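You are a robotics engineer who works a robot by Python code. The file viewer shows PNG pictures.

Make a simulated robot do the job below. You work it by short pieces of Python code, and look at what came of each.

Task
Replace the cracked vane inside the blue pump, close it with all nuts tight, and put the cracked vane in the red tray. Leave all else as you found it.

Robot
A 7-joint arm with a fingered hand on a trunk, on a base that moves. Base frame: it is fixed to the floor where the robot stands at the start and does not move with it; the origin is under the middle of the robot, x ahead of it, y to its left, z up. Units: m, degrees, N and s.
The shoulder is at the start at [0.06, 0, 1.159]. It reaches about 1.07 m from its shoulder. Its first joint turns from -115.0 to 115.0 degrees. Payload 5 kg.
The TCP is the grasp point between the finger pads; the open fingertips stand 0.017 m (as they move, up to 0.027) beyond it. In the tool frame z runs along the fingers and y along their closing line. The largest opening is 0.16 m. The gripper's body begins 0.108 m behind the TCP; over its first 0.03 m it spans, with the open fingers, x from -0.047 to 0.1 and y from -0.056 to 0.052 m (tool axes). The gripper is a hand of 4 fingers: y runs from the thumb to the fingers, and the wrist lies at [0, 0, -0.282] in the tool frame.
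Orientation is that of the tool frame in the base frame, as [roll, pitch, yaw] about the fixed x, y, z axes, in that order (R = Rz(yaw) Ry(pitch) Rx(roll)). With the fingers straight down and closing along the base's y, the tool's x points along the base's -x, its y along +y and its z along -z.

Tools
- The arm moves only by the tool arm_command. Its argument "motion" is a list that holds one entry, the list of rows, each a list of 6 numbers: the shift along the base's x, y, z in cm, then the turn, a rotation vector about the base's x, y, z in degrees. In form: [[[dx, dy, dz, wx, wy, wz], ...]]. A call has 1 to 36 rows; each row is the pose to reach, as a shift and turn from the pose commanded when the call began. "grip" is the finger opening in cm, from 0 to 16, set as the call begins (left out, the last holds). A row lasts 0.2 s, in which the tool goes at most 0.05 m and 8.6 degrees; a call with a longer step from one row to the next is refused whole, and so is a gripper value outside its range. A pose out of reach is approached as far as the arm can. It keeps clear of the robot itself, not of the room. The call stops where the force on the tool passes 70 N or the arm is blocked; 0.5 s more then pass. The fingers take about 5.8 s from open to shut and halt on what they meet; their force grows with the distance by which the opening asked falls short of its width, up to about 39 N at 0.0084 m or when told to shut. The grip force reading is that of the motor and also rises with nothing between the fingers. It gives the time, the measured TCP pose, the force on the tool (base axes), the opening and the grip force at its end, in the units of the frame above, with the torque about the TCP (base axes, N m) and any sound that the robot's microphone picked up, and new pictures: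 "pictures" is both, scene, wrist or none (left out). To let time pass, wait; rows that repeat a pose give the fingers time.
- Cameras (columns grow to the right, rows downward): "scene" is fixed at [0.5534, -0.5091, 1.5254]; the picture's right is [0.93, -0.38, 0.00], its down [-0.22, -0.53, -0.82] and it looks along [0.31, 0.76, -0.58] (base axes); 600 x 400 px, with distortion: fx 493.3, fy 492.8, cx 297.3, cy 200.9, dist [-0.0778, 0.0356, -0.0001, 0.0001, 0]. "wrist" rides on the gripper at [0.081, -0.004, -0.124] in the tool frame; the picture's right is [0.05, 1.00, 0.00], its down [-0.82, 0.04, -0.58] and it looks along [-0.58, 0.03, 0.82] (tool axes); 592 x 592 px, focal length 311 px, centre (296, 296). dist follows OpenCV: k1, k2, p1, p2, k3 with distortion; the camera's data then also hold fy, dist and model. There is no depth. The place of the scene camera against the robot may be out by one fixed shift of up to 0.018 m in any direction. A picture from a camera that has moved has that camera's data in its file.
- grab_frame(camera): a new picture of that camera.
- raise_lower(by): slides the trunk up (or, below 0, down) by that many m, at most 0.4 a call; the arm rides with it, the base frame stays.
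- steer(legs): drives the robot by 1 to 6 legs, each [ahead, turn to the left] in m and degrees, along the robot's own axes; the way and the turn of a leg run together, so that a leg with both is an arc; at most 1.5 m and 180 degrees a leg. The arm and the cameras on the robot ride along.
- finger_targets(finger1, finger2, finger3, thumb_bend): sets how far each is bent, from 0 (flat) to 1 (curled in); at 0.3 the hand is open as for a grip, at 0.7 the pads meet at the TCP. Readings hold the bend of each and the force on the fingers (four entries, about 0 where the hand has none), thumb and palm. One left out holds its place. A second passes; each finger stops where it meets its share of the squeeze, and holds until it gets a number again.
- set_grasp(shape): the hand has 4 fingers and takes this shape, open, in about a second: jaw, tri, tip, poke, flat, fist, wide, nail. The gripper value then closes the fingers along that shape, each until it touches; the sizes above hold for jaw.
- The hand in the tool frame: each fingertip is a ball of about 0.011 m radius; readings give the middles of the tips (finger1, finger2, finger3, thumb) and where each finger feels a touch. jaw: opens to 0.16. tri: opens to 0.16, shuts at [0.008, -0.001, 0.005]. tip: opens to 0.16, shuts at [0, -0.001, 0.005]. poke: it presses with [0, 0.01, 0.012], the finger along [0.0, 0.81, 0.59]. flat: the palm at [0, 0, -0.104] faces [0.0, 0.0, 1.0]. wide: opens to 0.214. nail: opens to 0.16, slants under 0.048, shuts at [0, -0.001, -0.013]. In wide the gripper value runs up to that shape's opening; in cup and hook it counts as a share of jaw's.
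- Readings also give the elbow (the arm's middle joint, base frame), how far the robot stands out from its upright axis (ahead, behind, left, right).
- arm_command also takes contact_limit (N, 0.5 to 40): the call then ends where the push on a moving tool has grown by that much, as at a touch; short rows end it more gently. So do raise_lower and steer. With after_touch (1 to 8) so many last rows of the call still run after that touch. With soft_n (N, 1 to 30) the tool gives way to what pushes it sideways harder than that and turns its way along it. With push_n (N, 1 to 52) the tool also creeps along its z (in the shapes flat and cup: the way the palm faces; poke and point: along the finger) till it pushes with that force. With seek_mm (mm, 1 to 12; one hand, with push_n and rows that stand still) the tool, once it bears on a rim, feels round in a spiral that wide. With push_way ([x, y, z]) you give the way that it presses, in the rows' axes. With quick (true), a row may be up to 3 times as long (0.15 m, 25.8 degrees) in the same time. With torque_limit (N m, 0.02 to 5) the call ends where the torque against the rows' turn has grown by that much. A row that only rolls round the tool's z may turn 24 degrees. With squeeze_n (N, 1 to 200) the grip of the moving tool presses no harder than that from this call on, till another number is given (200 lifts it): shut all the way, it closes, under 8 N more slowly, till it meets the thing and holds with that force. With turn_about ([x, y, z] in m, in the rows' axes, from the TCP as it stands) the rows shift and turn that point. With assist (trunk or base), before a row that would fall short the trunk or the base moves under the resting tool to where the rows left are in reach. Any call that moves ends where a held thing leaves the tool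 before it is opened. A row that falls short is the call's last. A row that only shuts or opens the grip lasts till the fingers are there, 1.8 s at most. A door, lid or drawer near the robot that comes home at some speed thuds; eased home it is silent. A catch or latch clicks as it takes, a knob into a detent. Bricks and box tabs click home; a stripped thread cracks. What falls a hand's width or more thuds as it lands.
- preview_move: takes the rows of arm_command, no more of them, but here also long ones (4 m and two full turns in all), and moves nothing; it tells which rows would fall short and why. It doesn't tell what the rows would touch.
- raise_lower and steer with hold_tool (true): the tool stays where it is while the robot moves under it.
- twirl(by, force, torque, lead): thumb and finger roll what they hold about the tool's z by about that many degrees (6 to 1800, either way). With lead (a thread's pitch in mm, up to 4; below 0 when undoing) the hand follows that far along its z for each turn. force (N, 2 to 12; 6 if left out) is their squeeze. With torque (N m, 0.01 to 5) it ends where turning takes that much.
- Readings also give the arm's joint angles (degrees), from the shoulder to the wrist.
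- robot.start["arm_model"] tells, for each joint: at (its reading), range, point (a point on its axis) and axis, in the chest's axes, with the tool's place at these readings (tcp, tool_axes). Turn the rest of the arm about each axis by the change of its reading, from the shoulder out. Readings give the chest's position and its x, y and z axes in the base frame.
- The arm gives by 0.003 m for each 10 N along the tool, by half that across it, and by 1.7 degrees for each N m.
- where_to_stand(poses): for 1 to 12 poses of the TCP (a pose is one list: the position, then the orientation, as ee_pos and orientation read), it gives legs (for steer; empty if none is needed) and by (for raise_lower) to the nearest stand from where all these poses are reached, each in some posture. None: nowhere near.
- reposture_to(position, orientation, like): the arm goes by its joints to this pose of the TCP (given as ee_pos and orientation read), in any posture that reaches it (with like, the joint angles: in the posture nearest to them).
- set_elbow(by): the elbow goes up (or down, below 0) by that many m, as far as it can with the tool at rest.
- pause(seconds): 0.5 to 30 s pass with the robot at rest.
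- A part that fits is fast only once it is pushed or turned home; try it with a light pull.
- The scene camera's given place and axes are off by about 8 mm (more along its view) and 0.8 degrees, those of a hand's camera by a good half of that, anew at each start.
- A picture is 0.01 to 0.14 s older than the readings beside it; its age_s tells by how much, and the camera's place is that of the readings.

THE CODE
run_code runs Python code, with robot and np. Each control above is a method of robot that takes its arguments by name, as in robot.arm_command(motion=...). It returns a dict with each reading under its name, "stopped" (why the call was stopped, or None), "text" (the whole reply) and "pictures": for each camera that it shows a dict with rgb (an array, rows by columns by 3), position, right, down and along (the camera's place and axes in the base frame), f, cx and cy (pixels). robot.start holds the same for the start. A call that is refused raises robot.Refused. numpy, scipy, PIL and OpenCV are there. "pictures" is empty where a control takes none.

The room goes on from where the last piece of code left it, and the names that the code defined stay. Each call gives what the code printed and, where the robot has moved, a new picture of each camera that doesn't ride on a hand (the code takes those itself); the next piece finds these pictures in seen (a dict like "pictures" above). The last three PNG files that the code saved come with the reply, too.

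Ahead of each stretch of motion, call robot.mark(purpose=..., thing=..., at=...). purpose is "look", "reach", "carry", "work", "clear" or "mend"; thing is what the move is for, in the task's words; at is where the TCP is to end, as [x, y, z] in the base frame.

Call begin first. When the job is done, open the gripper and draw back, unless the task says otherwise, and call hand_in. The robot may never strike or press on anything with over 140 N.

Request:
begin()

```text
The code runs in /workdir/runs/start0.
t: 0.0
ee_pos: [0.477, -0.0952, 1.1592]
orientation: [180.0, 0.1, -180.0]
wrist_force: [0.1, -0.6, -0.2]
wrist_torque: [-0.04, 0.0, 0.0]
gripper_width: 0.1597
finger_force: 0.1
shape: jaw
bend: [0.3, 0.3, 0.3, 0.3]
finger forces: [0.1, 0.0, 0.0, 0.0, 0.0, 0.1]
fingertips: [[0.0293, 0.0899, 0.0068], [0.0003, 0.09, 0.0069], [-0.0299, 0.0899, 0.0074], [0.0002, -0.092, 0.0034]]
joint angles: [27.0, 1.0, 14.3, 110.2, -23.6, 81.5, -125.9]
elbow: [0.1044, -0.0104, 1.5428]
trunk travel left (down, up): [-0.768, 0.222]
robot x, y, heading: [0.0011, -0.0004, 0.2]
stands out: [0.541, 0.302, 0.345, 0.345]
chest position: [-0.0008, 0.0003, 1.159]
chest axes: [[1.0, 0.0, 0.0], [0.0, 1.0, 0.0], [0.0, 0.0, 1.0]]
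at 0 s; pictures: scene
```

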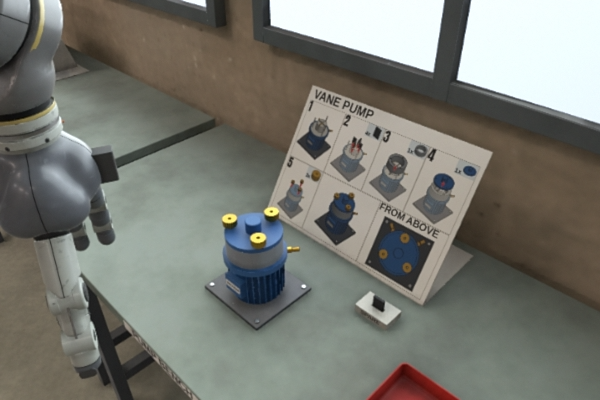

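```python
from PIL import Image
import cv2, os
print(robot.start.keys())
print(robot.start['arm_model'])
s=robot.grab_frame(camera='scene'); w=robot.grab_frame(camera='wrist')
print(s.keys(), s['text'])
S=s['pictures']['scene']; W=w['pictures']['wrist']
for p in (S,W): print({k:v for k,v in p.items() if k!='rgb'})
Image.fromarray(S['rgb']).resize((1800,1200),Image.LANCZOS).save('s.png')
Image.fromarray(S['rgb'][70:320,255:505]).resize((1250,1250),Image.BICUBIC).save('card.png')
Image.fromarray(W['rgb']).resize((1184,1184),Image.LANCZOS).save('w.png')
```

```text
dict_keys(['stopped', 'text', 't', 'ee_pos', 'orientation', 'wrist_force', 'wrist_torque', 'gripper_width', 'finger_force', 'shape', 'bend', 'finger forces', 'fingertips', 'joint angles', 'elbow', 'trunk travel left (down, up)', 'robot x, y, heading', 'stands out', 'chest position', 'chest axes', 'pictures', 'arm_model'])
{'at': [27.02, 0.99, 14.3, 110.18, -23.59, 81.52, -125.95], 'range': [[-112.0, 112.0], [-18.0, 155.0], [-147.0, 147.0], [2.0, 147.0], [-164.0, 164.0], [-164.0, 164.0], [-172.0, 172.0]], 'point': [[0.06, 0.0, -0.0999], [0.06, 0.0, 0.0001], [0.0618, -0.001, 0.1161], [0.1045, -0.0118, 0.3862], [0.2329, -0.0408, 0.3777], [0.4761, -0.0953, 0.2813], [0.4761, -0.0953, 0.2113]], 'axis': [[0.0, 0.0, -1.0], [0.4543, 0.8908, 0.0], [0.0154, -0.0079, 0.9998], [0.2203, 0.9754, 0.0043], [0.9101, -0.204, -0.3607], [0.5084, 0.7009, -0.5002], [0.0, 0.0, -1.0]], 'slides': [False, False, False, False, False, False, False], 'tcp': [0.4761, -0.0953, -0.0004], 'tool_axes': [[-1.0, 0.0001, 0.0], [0.0001, 1.0, 0.0], [0.0, 0.0, -1.0]]}
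dict_keys(['stopped', 'text', 'taken', 'pictures']) taken
{'position': array([ 0.5534, -0.5091,  1.5254]), 'right': array([ 0.9258, -0.3779,  0.    ]), 'down': array([-0.2173, -0.5324, -0.8181]), 'along': array([ 0.3092,  0.7574, -0.5751]), 'f': 493.3, 'cx': 297.3, 'cy': 200.9, 'fy': 492.8, 'dist': array([-0.0778,  0.0356, -0.0001,  0.0001,  0.    ]), 'model': 'radial', 'age_s': 0.028}
{'position': array([ 0.3955, -0.0985,  1.2808]), 'right': array([-5.190e-02,  9.987e-01,  5.000e-04]), 'down': array([0.8154, 0.0421, 0.5775]), 'along': array([ 0.5767,  0.0303, -0.8163]), 'f': 311.0, 'cx': 296.0, 'cy': 296.0, 'age_s': 0.035}
at 0 s; pictures: s.png, card.png, w.png
```

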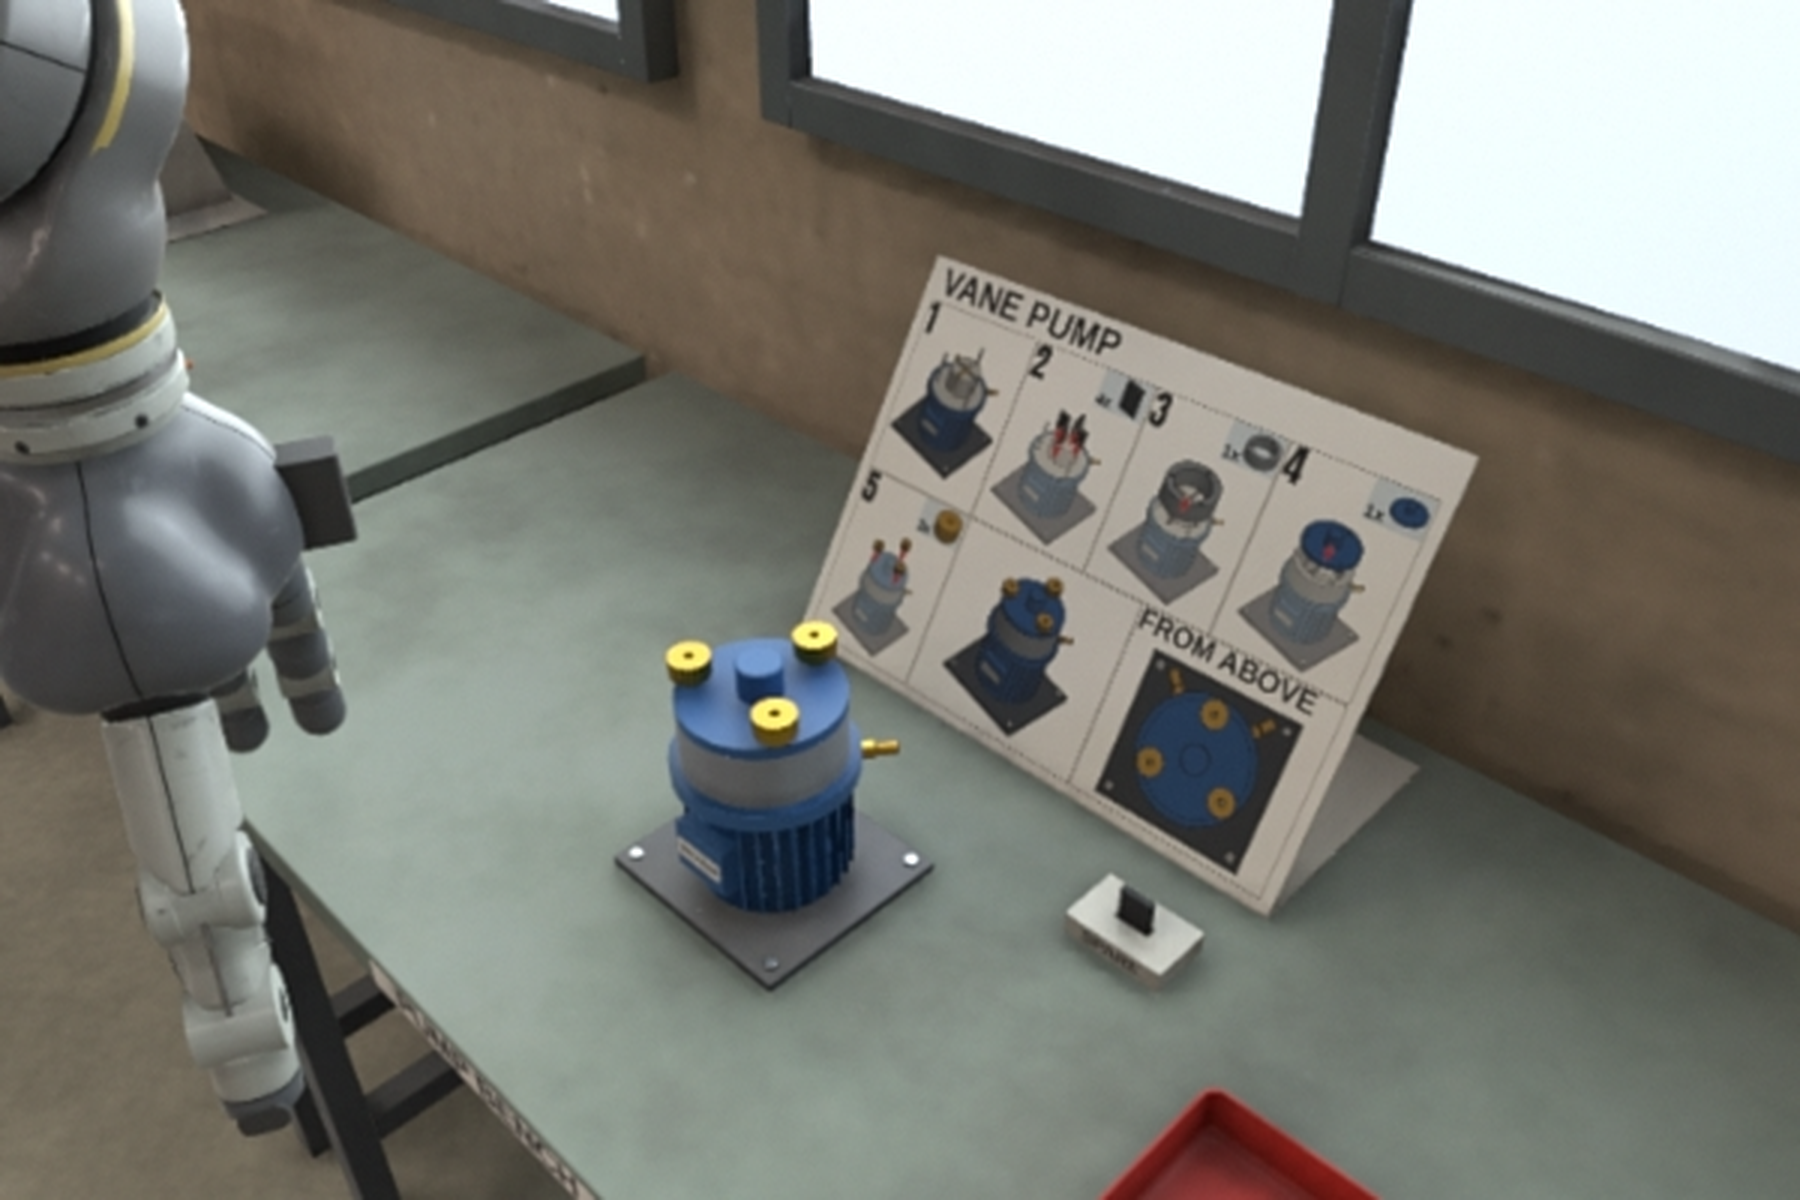

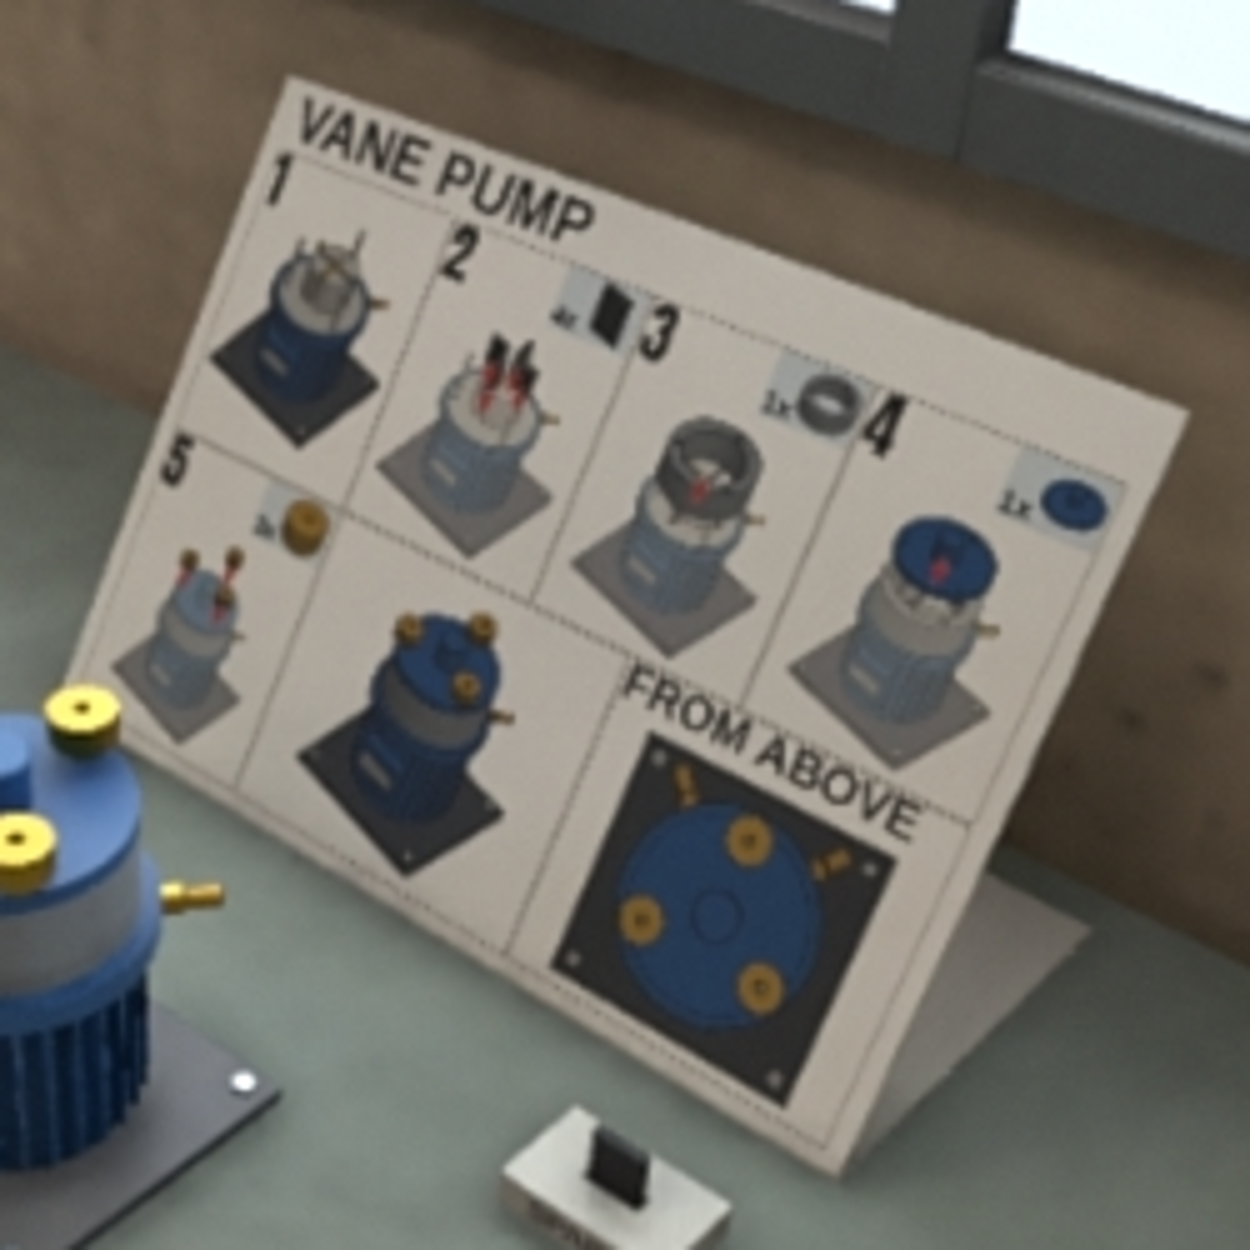

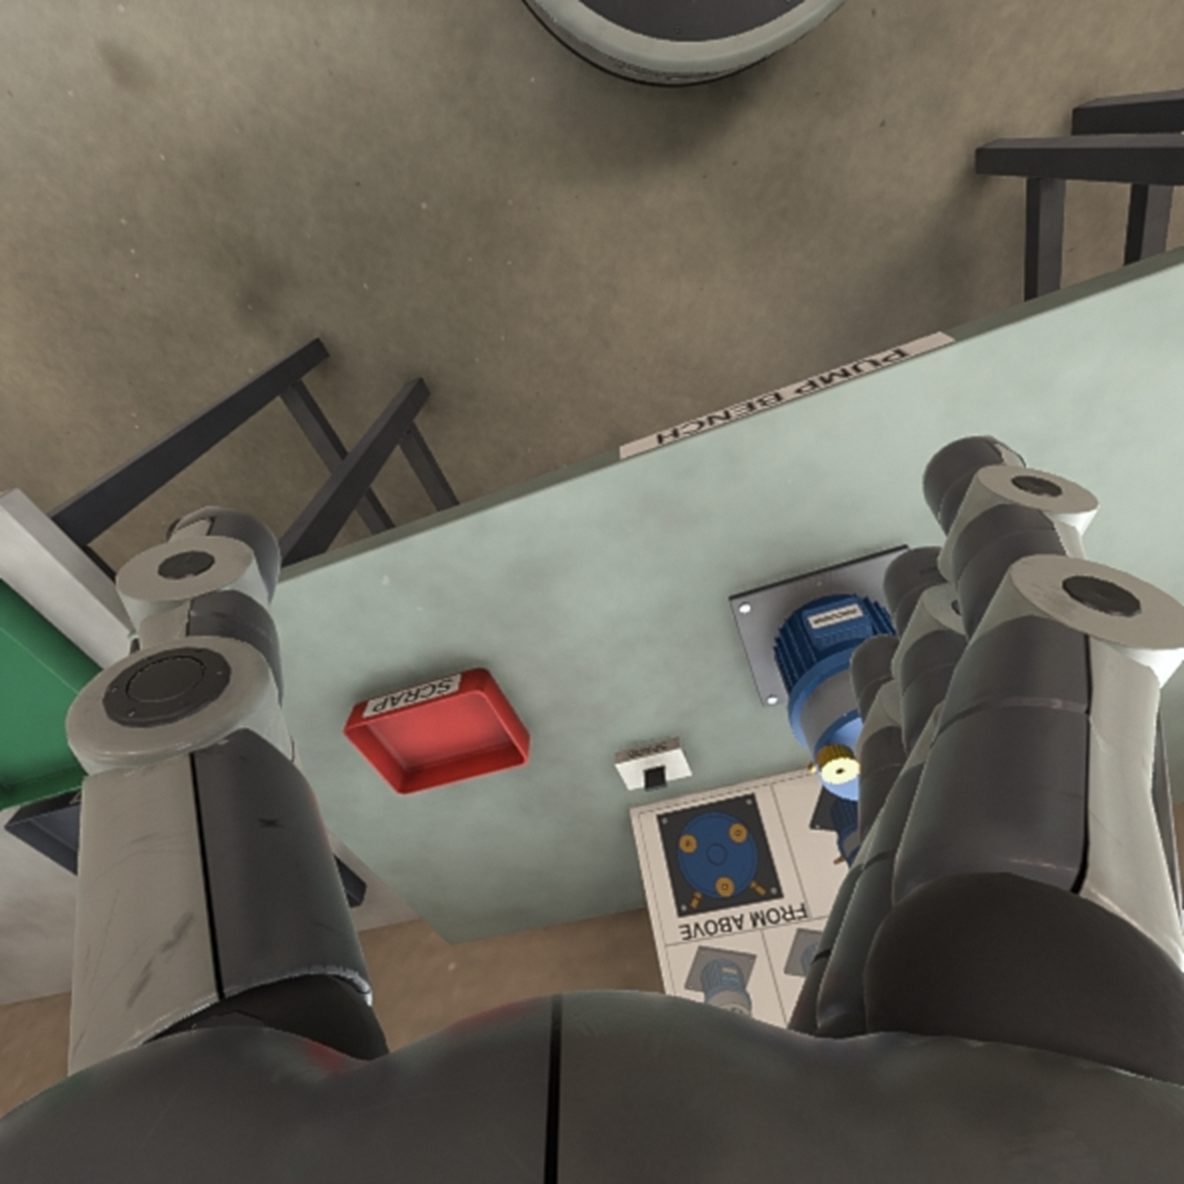

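```python
from scipy.spatial.transform import Rotation as Rot
from scipy.optimize import least_squares
np.set_printoptions(precision=4,suppress=True,linewidth=160)
def ray(P,u,v):
    if 'dist' in P:
        K=np.array([[P['f'],0,P['cx']],[0,P['fy'],P['cy']],[0,0,1]])
        x,y=cv2.undistortPoints(np.array([[[u,v]]],float),K,np.array(P['dist'],float))[0,0]
    else: x,y=(u-P['cx'])/P['f'],(v-P['cy'])/P['f']
    d=x*P['right']+y*P['down']+P['along']; return np.array(P['position']),d/np.linalg.norm(d)
def proj(P,X):
    X=np.atleast_2d(X)-P['position']; z=X@P['along']; x=X@P['right']/z; y=X@P['down']/z
    if 'dist' in P:
        k1,k2,p1,p2,k3=P['dist']; r=x*x+y*y; g=1+k1*r+k2*r*r+k3*r**3
        x,y=x*g+2*p1*x*y+p2*(r+2*x*x), y*g+p1*(r+2*y*y)+2*p2*x*y
    return np.c_[P['f']*x+P['cx'],P.get('fy',P['f'])*y+P['cy']]
def tri(obs):
    A=np.zeros((3,3));b=np.zeros(3);rs=[]
    for P,u,v in obs:
        o,d=ray(P,u,v);M=np.eye(3)-np.outer(d,d);A+=M;b+=M@o;rs.append((o,M))
    X=np.linalg.solve(A,b);return X,[round(float(np.linalg.norm(M@(X-o))),4) for o,M in rs]
def onz(P,u,v,z):
    o,d=ray(P,u,v);return o+d*(z-o[2])/d[2]
S0,W0=S,W
def up(u,k): return (u+.5)/k-.5
pts={'nutA':((774,714),(840,771)),'screw1':((771,964),(745,608)),'screw2':((911,859),(772,700)),'platec':((771,986),(729,599)),
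'vane top':((1138,892),(655,786)),'trayc':((1213,1091),(529,760)),'cardBR':((1270,915),(631,809)),'sparecorner':((1158,978),(615,764)),'sparec2':((1203,936),(629,789)),'sparec3':((1114,874),(691,773))}
for k,(a,b) in pts.items(): print(k,tri([(S,up(a[0],3),up(a[1],3)),(W,up(b[0],2),up(b[1],2))]))
def crop(P,x0,y0,x1,y1,k,name):
    im=Image.fromarray(P['rgb'][y0:y1,x0:x1]).resize(((x1-x0)*k,(y1-y0)*k),Image.BICUBIC); im.save(name)
def avg(cam,n=8):
    ps=[robot.grab_frame(camera=cam)['pictures'][cam] for i in range(n)]
    P=dict(ps[-1]);P['rgb']=np.mean([p['rgb'].astype(float) for p in ps],0).round().astype(np.uint8);return P
S0=avg('scene')
crop(S0,195,195,325,335,9,'a.png')
```

```text
nutA (array([0.7271, 0.0877, 1.0124]), [0.0044, 0.0044])
screw1 (array([0.7036, 0.0483, 0.8636]), [0.004, 0.004])
screw2 (array([0.8116, 0.0962, 0.8623]), [0.0049, 0.0049])
platec (array([0.6985, 0.0349, 0.8601]), [0.0049, 0.0049])
vane top (array([ 0.9122, -0.0054,  0.8889]), [0.0064, 0.0064])
trayc (array([ 0.8851, -0.1336,  0.8803]), [0.0029, 0.0029])
cardBR (array([ 1.0006, -0.0209,  0.851 ]), [0.0044, 0.0044])
sparecorner (array([ 0.9045, -0.0471,  0.8661]), [0.0034, 0.0034])
sparec2 (array([ 0.9459, -0.029 ,  0.8649]), [0.0036, 0.0036])
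sparec3 (array([0.9216, 0.0352, 0.8629]), [0.0056, 0.0056])
at 0 s; pictures: a.png
```

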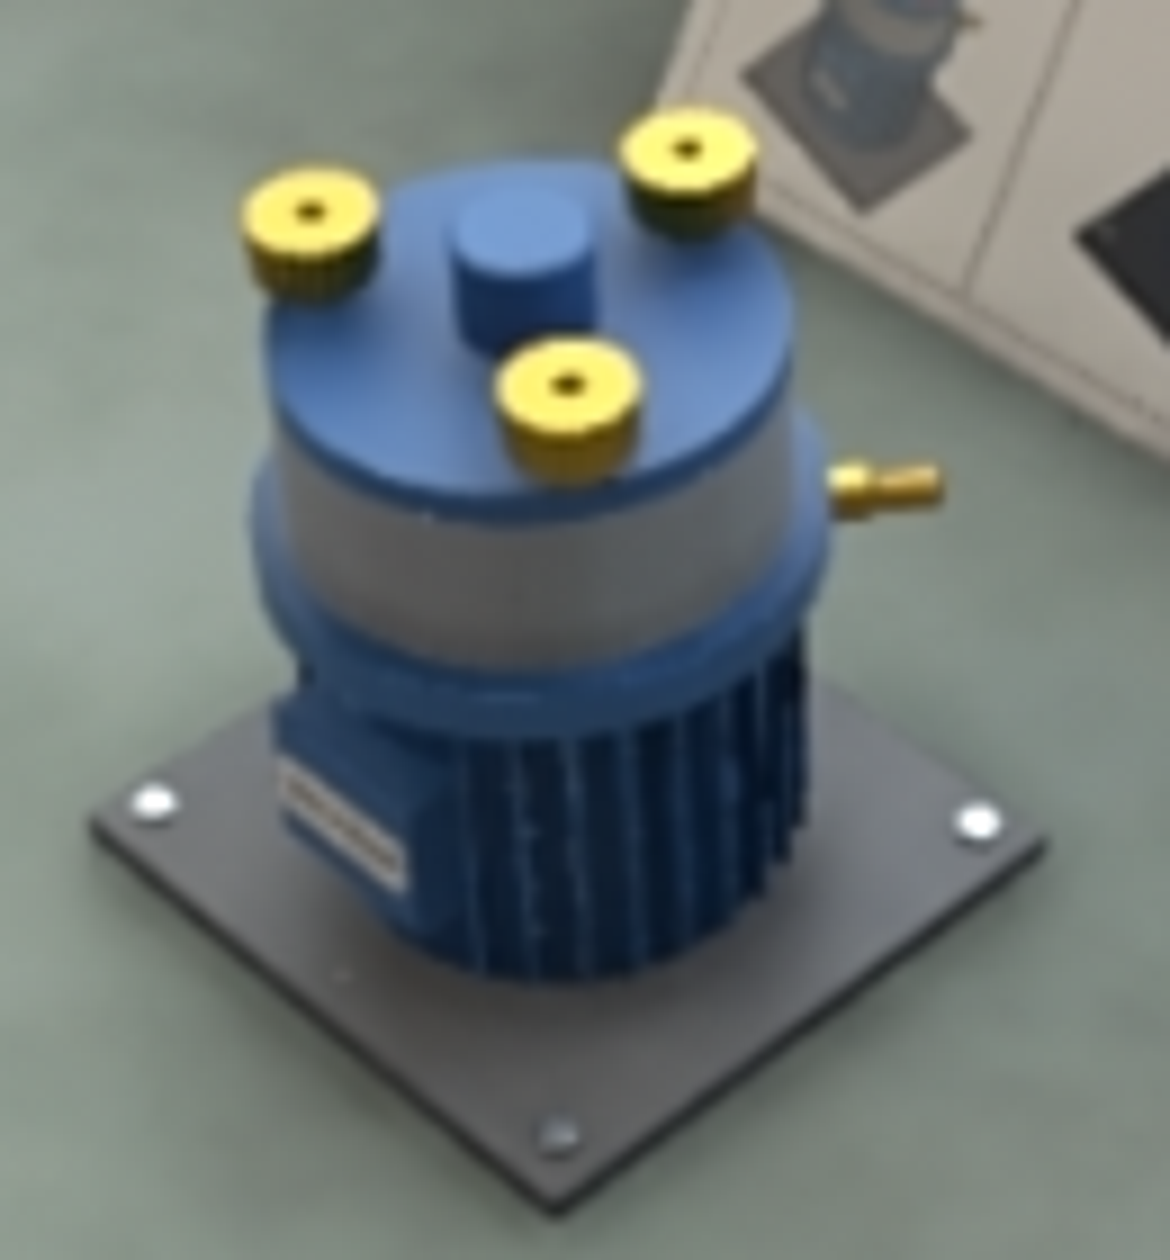

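```python
W0=avg('wrist')
for n,(u,v) in {'edge1':(282,582),'edge2':(620,460),'edge3':(955,343),'edge4':(1184,263),'far':(455,943),'far2':(640,908)}.items(): print(n,onz(W0,up(u,2),up(v,2),0.852))
for n,(u,v) in {'t1':(345,730),'t2':(483,672),'t3':(529,760),'t4':(402,793)}.items(): print(n,onz(W0,up(u,2),up(v,2),0.88))
for n,(u,v) in {'leg1':(325,350),'leg2':(980,160),'base':(680,85)}.items(): print(n,onz(W0,up(u,2),up(v,2),0.0))
for n,(u,v) in {'A':(568,384),'B':(311,211),'C':(687,149),'knob':(522,230)}.items(): print(n,onz(S0,195+up(u,9),195+up(v,9),1.012))
poses=[[0.735,0.125,1.0,180,0,180],[0.912,-0.005,0.88,180,0,-156+90],[0.912,-0.005,0.88,180,0,-156-90],[0.87,-0.22,0.88,180,0,180],[0.72,-0.08,0.86,180,0,180],[0.735,0.125,1.1,180,0,180]]
r=robot.where_to_stand(poses=poses);print(r['text'])
# rectify card
src=np.float32([[up(940,3),up(256,3)],[up(1478,3),up(458,3)],[up(1270,3),up(915,3)],[up(797,3),up(632,3)]])
Sx=avg('scene',24)
H=cv2.getPerspectiveTransform(src,np.float32([[0,0],[1600,0],[1600,1100],[0,1100]]))
Image.fromarray(cv2.warpPerspective(Sx['rgb'],H,(1600,1100),flags=cv2.INTER_CUBIC)).save('card.png')
```

```text
edge1 [ 0.7011 -0.3419  0.852 ]
edge2 [ 0.5784 -0.0686  0.852 ]
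edge3 [0.4853 0.1452 0.852 ]
edge4 [0.432  0.2676 0.852 ]
far [ 1.3105 -0.2441  0.852 ]
far2 [1.2037 0.0063 0.852 ]
t1 [ 0.848  -0.3067  0.88  ]
t2 [ 0.768  -0.1741  0.88  ]
t3 [ 0.8817 -0.1351  0.88  ]
t4 [ 0.9395 -0.2651  0.88  ]
leg1 [ 0.7412 -0.6095  0.    ]
leg2 [0.3717 0.5571 0.    ]
base [0.3001 0.0372 0.    ]
A [0.7301 0.0956 1.012 ]
B [0.701 0.164 1.012]
C [0.7746 0.1557 1.012 ]
knob [0.7367 0.1429 1.012 ]
legs: [[0.225, 0.0]]
by: 0.0
at 0 s; pictures: scene, card.png
```

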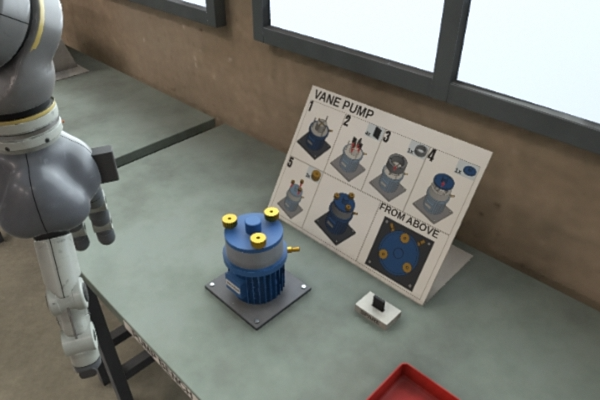

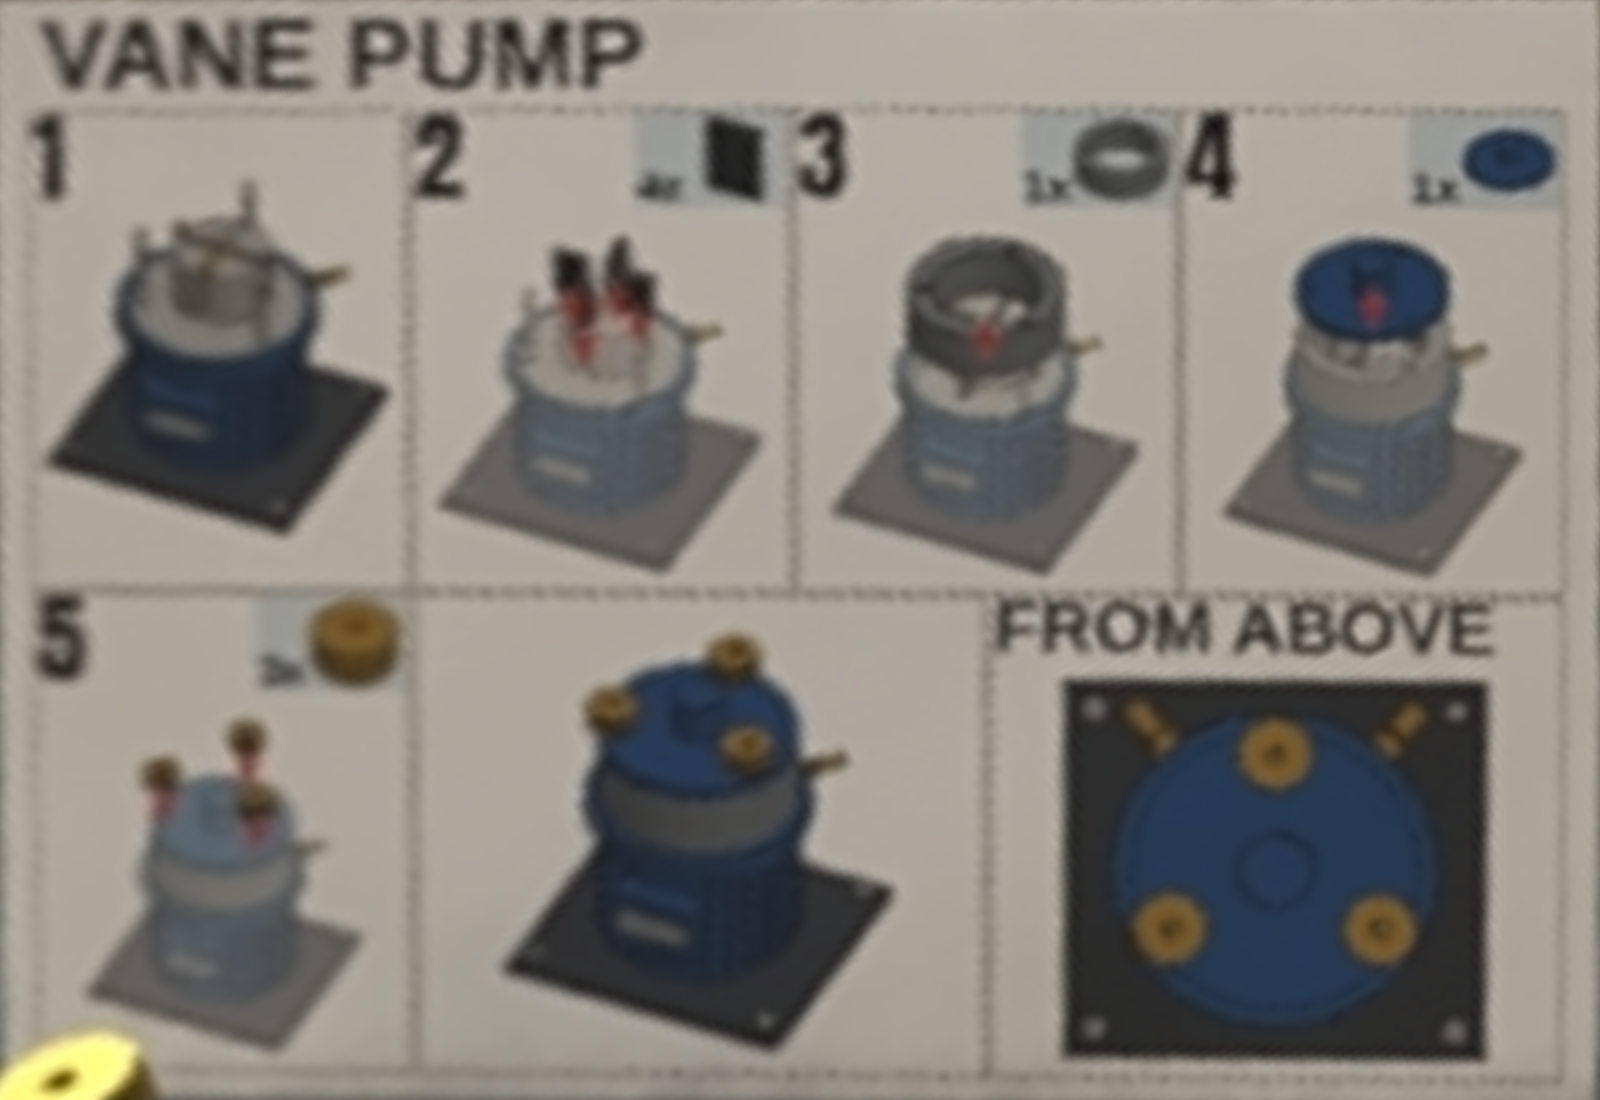

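```python
LOG=[];VIEWS={}
def show(r,full=False):
    global LAST
    LAST=r;LOG.append({k:v for k,v in r.items() if k!='pictures'})
    if full: print(r['text'])
    else:
        known={'stopped','text','t','ee_pos','orientation','wrist_force','wrist_torque','gripper_width','finger_force','shape','bend','finger forces','fingertips','joint angles','elbow','trunk travel left (down, up)','robot x, y, heading','stands out','chest position','chest axes','pictures'}
        print('t',r['t'],'stop',r['stopped'],'pos',r['ee_pos'],'ori',r['orientation'],'F',r['wrist_force'],'T',r['wrist_torque'],'w',r['gripper_width'],'ff',r['finger_force'],r['finger forces'],'tips',r['fingertips'][1],r['fingertips'][3],{k:v for k,v in r.items() if k not in known})
    return r
robot.mark(purpose='reach',thing='nut of the blue pump',at=[0.728,0.09,1.01])
show(robot.steer(legs=[[0.2,0]]),True)
VIEWS['v1']=avg('wrist',4)
show(robot.set_grasp(shape='tip'),True)
VIEWS['v2']=avg('wrist',4)
def wsave(P,name='w.png',k=2): Image.fromarray(P['rgb']).resize((592*k,592*k),Image.BICUBIC).save(name)
wsave(VIEWS['v2'])
```

```text
t: 1.6
ee_pos: [0.6752, -0.0904, 1.1598]
orientation: [180.0, 0.0, -179.6]
wrist_force: [-1.1, 0.1, 0.0]
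wrist_torque: [0.01, -0.03, -0.04]
gripper_width: 0.1597
finger_force: 0.1
shape: jaw
bend: [0.3, 0.3, 0.3, 0.3]
finger forces: [0.1, 0.1, 0.1, 0.0, 0.0, 0.0]
fingertips: [[0.0293, 0.0899, 0.0068], [0.0003, 0.09, 0.0069], [-0.0299, 0.0899, 0.0074], [0.0002, -0.092, 0.0034]]
joint angles: [27.0, 1.0, 14.3, 110.1, -23.6, 81.6, -125.9]
elbow: [0.3044, -0.0115, 1.542]
trunk travel left (down, up): [-0.768, 0.222]
robot x, y, heading: [0.1982, 0.001, 0.5]
stands out: [0.541, 0.302, 0.345, 0.345]
chest position: [0.1984, 0.0019, 1.1587]
chest axes: [[1.0, 0.0076, 0.0007], [-0.0076, 1.0, 0.0], [-0.0007, 0.0, 1.0]]
t: 2.5
ee_pos: [0.6764, -0.0911, 1.1589]
orientation: [180.0, 0.0, -179.6]
wrist_force: [0.2, -0.2, -0.7]
wrist_torque: [0.03, 0.01, -0.01]
gripper_width: 0.1597
finger_force: 0.0
shape: tip
bend: [0.02, 0.3, 0.02, 0.27]
finger forces: [0.0, 0.0, 0.1, 0.0, 0.0, 0.0]
fingertips: [[0.0295, 0.1223, -0.0125], [0.0003, 0.09, 0.0069], [-0.0301, 0.1233, -0.0134], [0.0001, -0.0933, 0.0044]]
joint angles: [27.0, 1.0, 14.3, 110.2, -23.6, 81.5, -126.0]
elbow: [0.3022, -0.0078, 1.5438]
trunk travel left (down, up): [-0.768, 0.222]
robot x, y, heading: [0.198, 0.001, 0.5]
stands out: [0.542, 0.302, 0.345, 0.345]
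chest position: [0.2004, 0.0008, 1.1589]
chest axes: [[1.0, 0.0072, -0.0001], [-0.0072, 1.0, 0.0], [0.0001, 0.0, 1.0]]
at 3 s; pictures: scene, w.png
```

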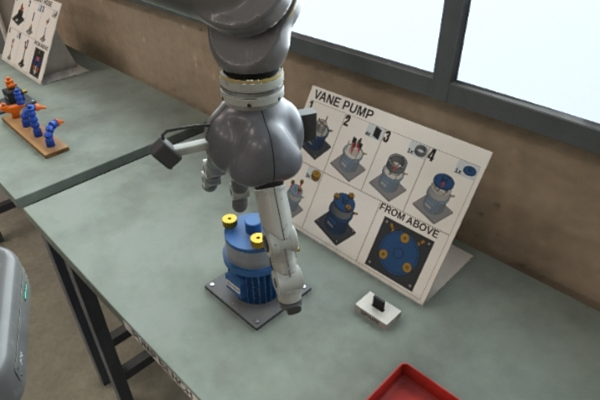

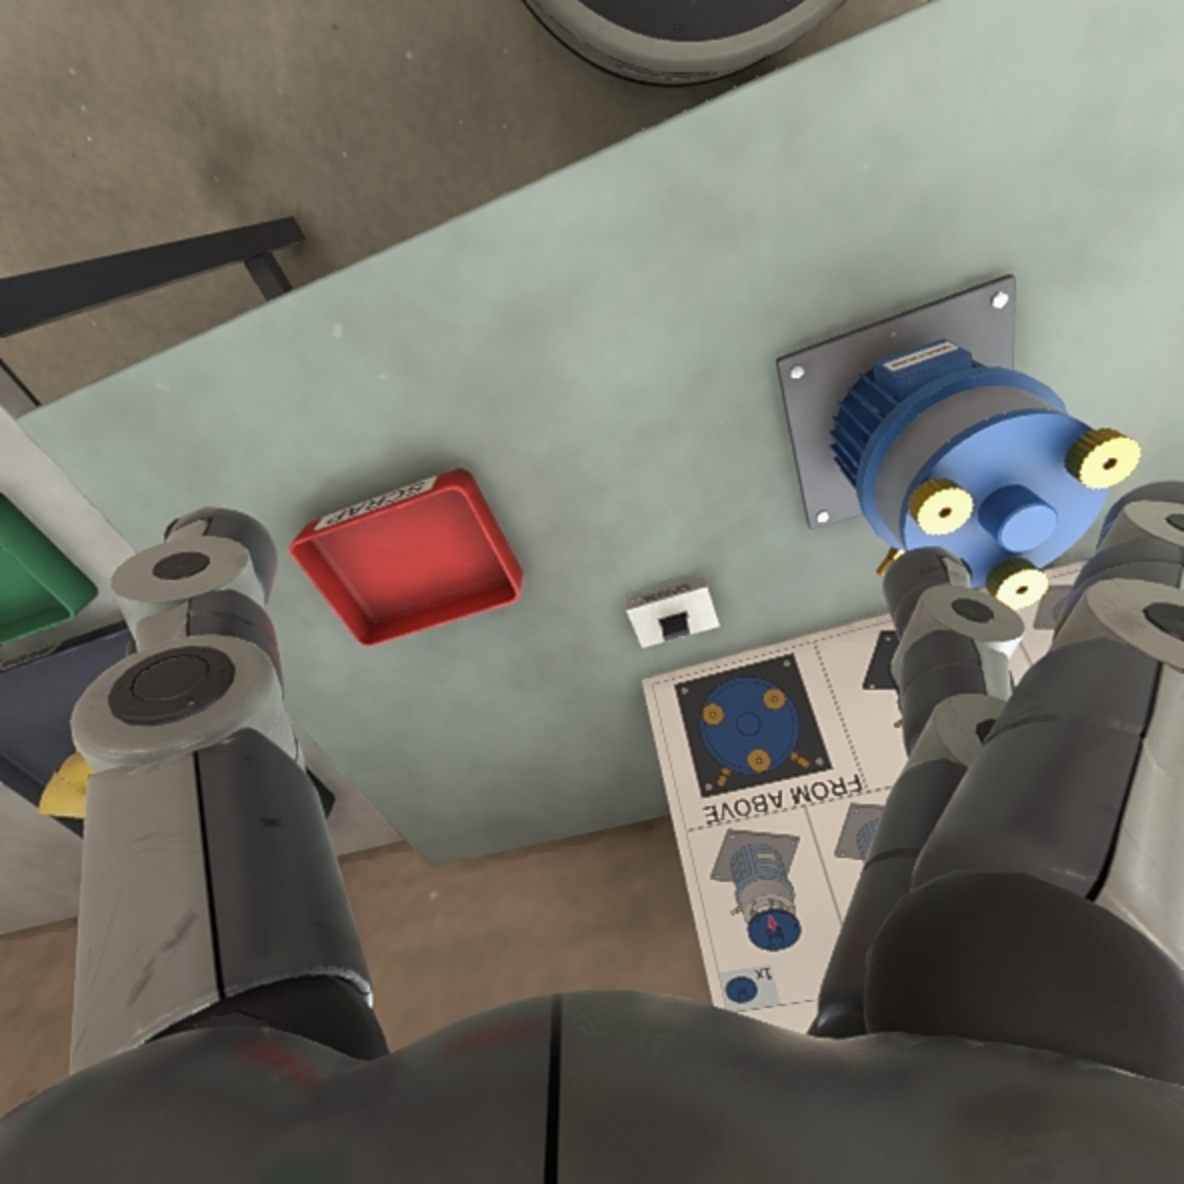

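```python
VIEWS['v0']=W0
for k in ('v0','v1','v2'):
    P=VIEWS[k];print(k,P['position'],P['right'],P['down'],P['along'])
print(W['position'],robot.start['pictures'].keys())
for i in range(3):
    P=robot.grab_frame(camera='wrist')['pictures']['wrist'];print(P['position'],P['along'])
def blob(P,u,v,r=4,dark=True,it=3):
    g=P['rgb'].astype(float)[...,:2].mean(2)
    for i in range(it):
        k=4;n=int(2*r*k)+1
        M=np.array([[1/k,0,u-r],[0,1/k,v-r]])
        p=cv2.warpAffine(g,M,(n,n),flags=cv2.INTER_CUBIC|cv2.WARP_INVERSE_MAP)
        yy,xx=(np.mgrid[:n,:n]/k-r);rr=np.hypot(xx,yy)
        if not dark:p=-p
        bg=np.median(p[(rr>r*.8)&(rr<=r)]);mn=p[rr<r*.8].min()
        w=np.clip((bg-p)/(bg-mn)-0.25,0,0.5)*(rr<=r)
        u+=(w*xx).sum()/w.sum();v+=(w*yy).sum()/w.sum()
    return round(u,2),round(v,2)
OBS={}
OBS['v0']={'A':blob(W0,420,385,4),'s1':blob(W0,372,304,4.5,False),'s2':blob(W0,386,350,4,False)}
OBS['v2']={'A':blob(VIEWS['v2'],472,256,6),'B':blob(VIEWS['v2'],555,231,6),'C':blob(VIEWS['v2'],511,295,5),'s1':blob(VIEWS['v2'],398,186,5.5,False),'s2':blob(VIEWS['v2'],411,258,4.5,False),'s3':blob(VIEWS['v2'],500,150,6,False)}
OBS['S']={'A':blob(S0,257.7,237.2,3.5),'B':blob(S0,229.1,218,3.5),'C':blob(S0,270.9,211.1,3.5),'s1':blob(S0,256.5,320.7,4,False),'s2':blob(S0,303.2,285.9,4,False),'s3':blob(S0,211.7,283.8,4,False)}
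VIEWS['S']=S0
print(OBS)
for n in ('A','s1','s2'): print(n,tri([(VIEWS[k],*OBS[k][n]) for k in ('v0','v2')]))
for n in OBS['S']: print(n,tri([(VIEWS[k],*OBS[k][n]) for k in ('S','v2')]))
```

```text
v0 [ 0.3955 -0.0985  1.2808] [-0.0519  0.9987  0.0005] [0.8154 0.0421 0.5775] [ 0.5767  0.0303 -0.8163]
v1 [ 0.5958 -0.0951  1.2829] [-0.0594  0.9982 -0.0015] [0.8149 0.0494 0.5775] [ 0.5765  0.033  -0.8165]
v2 [ 0.5964 -0.096   1.2818] [-0.0595  0.9983  0.0006] [0.8148 0.0481 0.5778] [ 0.5767  0.0348 -0.8162]
[ 0.3955 -0.0985  1.2808] dict_keys(['scene', 'wrist'])
[ 0.5964 -0.096   1.2818] [ 0.5767  0.0348 -0.8162]
[ 0.5964 -0.096   1.2818] [ 0.5767  0.0348 -0.8162]
[ 0.5964 -0.096   1.2818] [ 0.5767  0.0348 -0.8162]
{'v0': {'A': (np.float64(419.47), np.float64(385.14)), 's1': (np.float64(372.1), np.float64(303.97)), 's2': (np.float64(385.69), np.float64(349.85))}, 'v2': {'A': (np.float64(472.09), np.float64(255.8)), 'B': (np.float64(554.53), np.float64(231.44)), 'C': (np.float64(510.53), np.float64(294.53)), 's1': (np.float64(398.18), np.float64(186.23)), 's2': (np.float64(411.13), np.float64(258.27)), 's3': (np.float64(499.83), np.float64(149.81))}, 'S': {'A': (np.float64(257.7), np.float64(237.27)), 'B': (np.float64(229.05), np.float64(218.05)), 'C': (np.float64(270.93), np.float64(211.07)), 's1': (np.float64(257.08), np.float64(320.64)), 's2': (np.float64(303.3), np.float64(285.77)), 's3': (np.float64(211.65), np.float64(283.54))}}
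A (array([0.7335, 0.0897, 1.0026]), [0.0004, 0.0004])
s1 (array([0.7108, 0.0504, 0.8489]), [0.0003, 0.0003])
s2 (array([0.8184, 0.0978, 0.8501]), [0.0004, 0.0004])
A (array([0.7223, 0.0733, 1.0295]), [0.0018, 0.0018])
B (array([0.6914, 0.1273, 1.0386]), [0.0018, 0.0018])
C (array([0.7651, 0.1318, 1.0275]), [0.0032, 0.0032])
s1 (array([0.7036, 0.0411, 0.8777]), [0.0004, 0.0004])
s2 (array([0.8068, 0.0867, 0.8778]), [0.0023, 0.0023])
s3 (array([0.6521, 0.1433, 0.8914]), [0.0001, 0.0001])
at 3 s; pictures: none, as the robot has not moved
```

```python
CMD=np.array([0.6760,-0.0908,1.1590]);YAW=180.4
def path_rows(pts,dyaw=0,vmax=0.045,wmax=8.0,rad=0.03,nmin=2,yspan=(0,1)):
    # polyline with rounded corners, eased in time; returns shifts (m) and yaw shares
    pts=[np.zeros(3)]+[np.array(p,float) for p in pts]
    Q=[pts[0]]
    for i in range(1,len(pts)-1):
        a,b,c=pts[i-1:i+2];la,lc=np.linalg.norm(b-a),np.linalg.norm(c-b)
        p=b+(a-b)/la*min(rad,la*.5);q=b+(c-b)/lc*min(rad,lc*.5)
        Q+=[(1-t)**2*p+2*t*(1-t)*b+t*t*q for t in np.linspace(0,1,12)]
    Q=np.array(Q+[pts[-1]]);s=np.r_[0,np.cumsum(np.linalg.norm(np.diff(Q,axis=0),axis=1))];L=max(s[-1],1e-9)
    for n in range(nmin,37):
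        t=np.arange(n+1)/n;e=0.35*t+0.65*(3*t*t-2*t**3)
        X=np.c_[[np.interp(e*L,s,Q[:,j]) for j in range(3)]].T
        Y=np.clip((e-yspan[0])/(yspan[1]-yspan[0]),0,1)*dyaw
        if np.linalg.norm(np.diff(X,axis=0),axis=1).max()<=vmax and np.abs(np.diff(Y)).max()<=wmax:break
    else: raise ValueError('too long')
    return [[*(100*x).tolist(),0,0,float(y)] for x,y in zip(X[1:],Y[1:])]
def go(*pts,yaw=None,vmax=0.045,rad=0.03,nmin=2,yspan=(0,1),hold=0,full=False,**kw):
    global CMD,YAW
    dy=0 if yaw is None else yaw-YAW
    rows=path_rows([np.array(p)-CMD for p in pts],dy,vmax,rad=rad,nmin=nmin,yspan=yspan);rows+=[rows[-1]]*hold
    r=robot.arm_command(motion=[rows],**kw);show(r,full)
    CMD=np.array(pts[-1],float);YAW+=dy
    if r['stopped'] or 'push_n' in kw: print('!! commanded pose to be checked')
    print('  read-cmd mm',np.round((np.array(r['ee_pos'])-CMD)*1000,1))
    return r
POSE={}
def snap(name,n=4,save=True):
    VIEWS[name]=avg('wrist',n);POSE[name]=(CMD.copy(),YAW,np.array(LAST['ee_pos']),np.array(LAST['orientation']),np.array(LAST['fingertips']))
    if save:wsave(VIEWS[name])
    return VIEWS[name]
snap('v2',save=False)
robot.mark(purpose='reach',thing='first nut',at=[0.732,0.089,1.0])
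go([0.732,0.089,1.06],yaw=83.5,grip=5)
snap('v3');print(LAST['joint angles'])
```

```text
t 6.2 stop None pos [0.7331, 0.0901, 1.0605] ori [-179.9, -0.2, 83.4] F [-0.4, -0.5, 0.8] T [-0.01, -0.02, 0.03] w 0.0498 ff 0.0 [0.0, 0.0, 0.1, 0.0, 0.0, 0.2] tips [0.0005, 0.0354, 0.0052] [-0.0004, -0.0384, 0.0041] {"joints allow a turn about the tool's z of": [180.0, -200.0]}
  read-cmd mm [1.1 1.1 0.5]
[4.8, 14.4, 17.0, 109.6, -22.9, 66.4, 3.1]
at 6 s; pictures: scene, w.png
```

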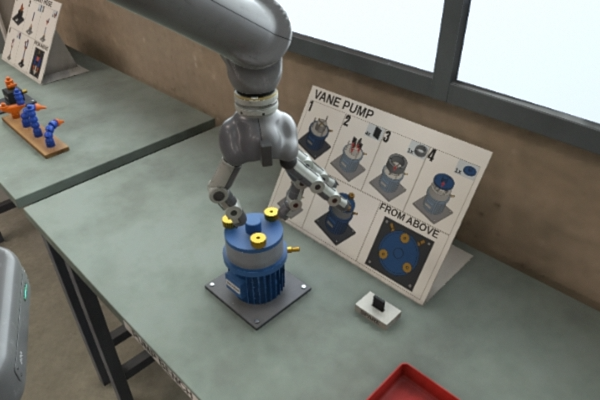

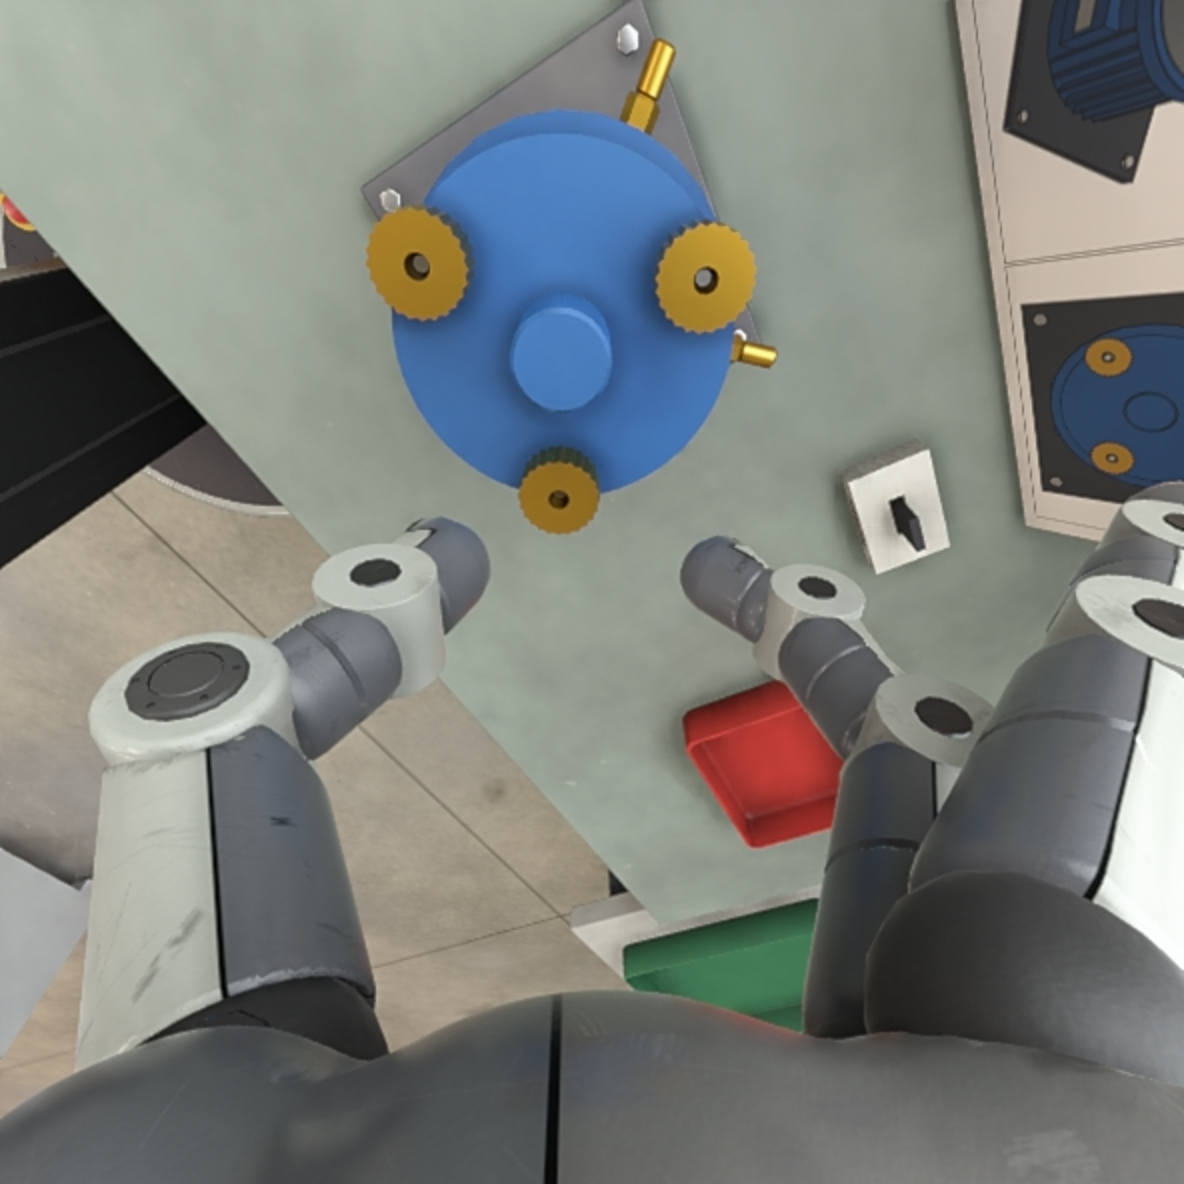

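```python
def tiles(items,name='a.png',r=24,k=10,cols=3,marks=None):
    ims=[]
    for it in items:
        P,u,v=it[:3];u0,v0=int(round(u))-r,int(round(v))-r
        M=np.array([[1/k,0,u0],[0,1/k,v0]],float)
        im=cv2.warpAffine(P['rgb'],M,(2*r*k,2*r*k),flags=cv2.INTER_CUBIC|cv2.WARP_INVERSE_MAP)
        st=10 if r<=50 else 20
        for t in range(2*r):
            if (u0+t)%st==0: cv2.line(im,(t*k,0),(t*k,8),(255,0,0),1);cv2.putText(im,str(u0+t),(t*k-12,20),0,0.4,(255,0,0),1)
            if (v0+t)%st==0: cv2.line(im,(0,t*k),(8,t*k),(255,0,0),1);cv2.putText(im,str(v0+t),(10,t*k+4),0,0.4,(255,0,0),1)
        if len(it)>3:
            for a,b in np.atleast_2d(it[3]): cv2.circle(im,(int(round((a-u0)*k)),int(round((b-v0)*k))),1,(255,0,0),-1)
        ims.append(im)
    while len(ims)%cols: ims.append(ims[0]*0)
    Image.fromarray(np.vstack([np.hstack(ims[i:i+cols]) for i in range(0,len(ims),cols)])).save(name)
V=VIEWS
tiles([(V['v3'],279,248),(V['v3'],208,131),(V['v3'],352,139),(V['v3'],280,178),(V['v3'],222,282),(V['v3'],360,288)],r=32,k=8)
print(V['v3']['position'],POSE['v3'])
```

```text
[0.7382 0.1706 1.1842] (array([0.732, 0.089, 1.06 ]), 83.5, array([0.7331, 0.0901, 1.0605]), array([-179.9,   -0.2,   83.4]), array([[ 0.0302,  0.1241, -0.0149],
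       [ 0.0005,  0.0354,  0.0052],
       [-0.0303,  0.1241, -0.014 ],
       [-0.0004, -0.0384,  0.0041]]))
at 6 s; pictures: a.png
```

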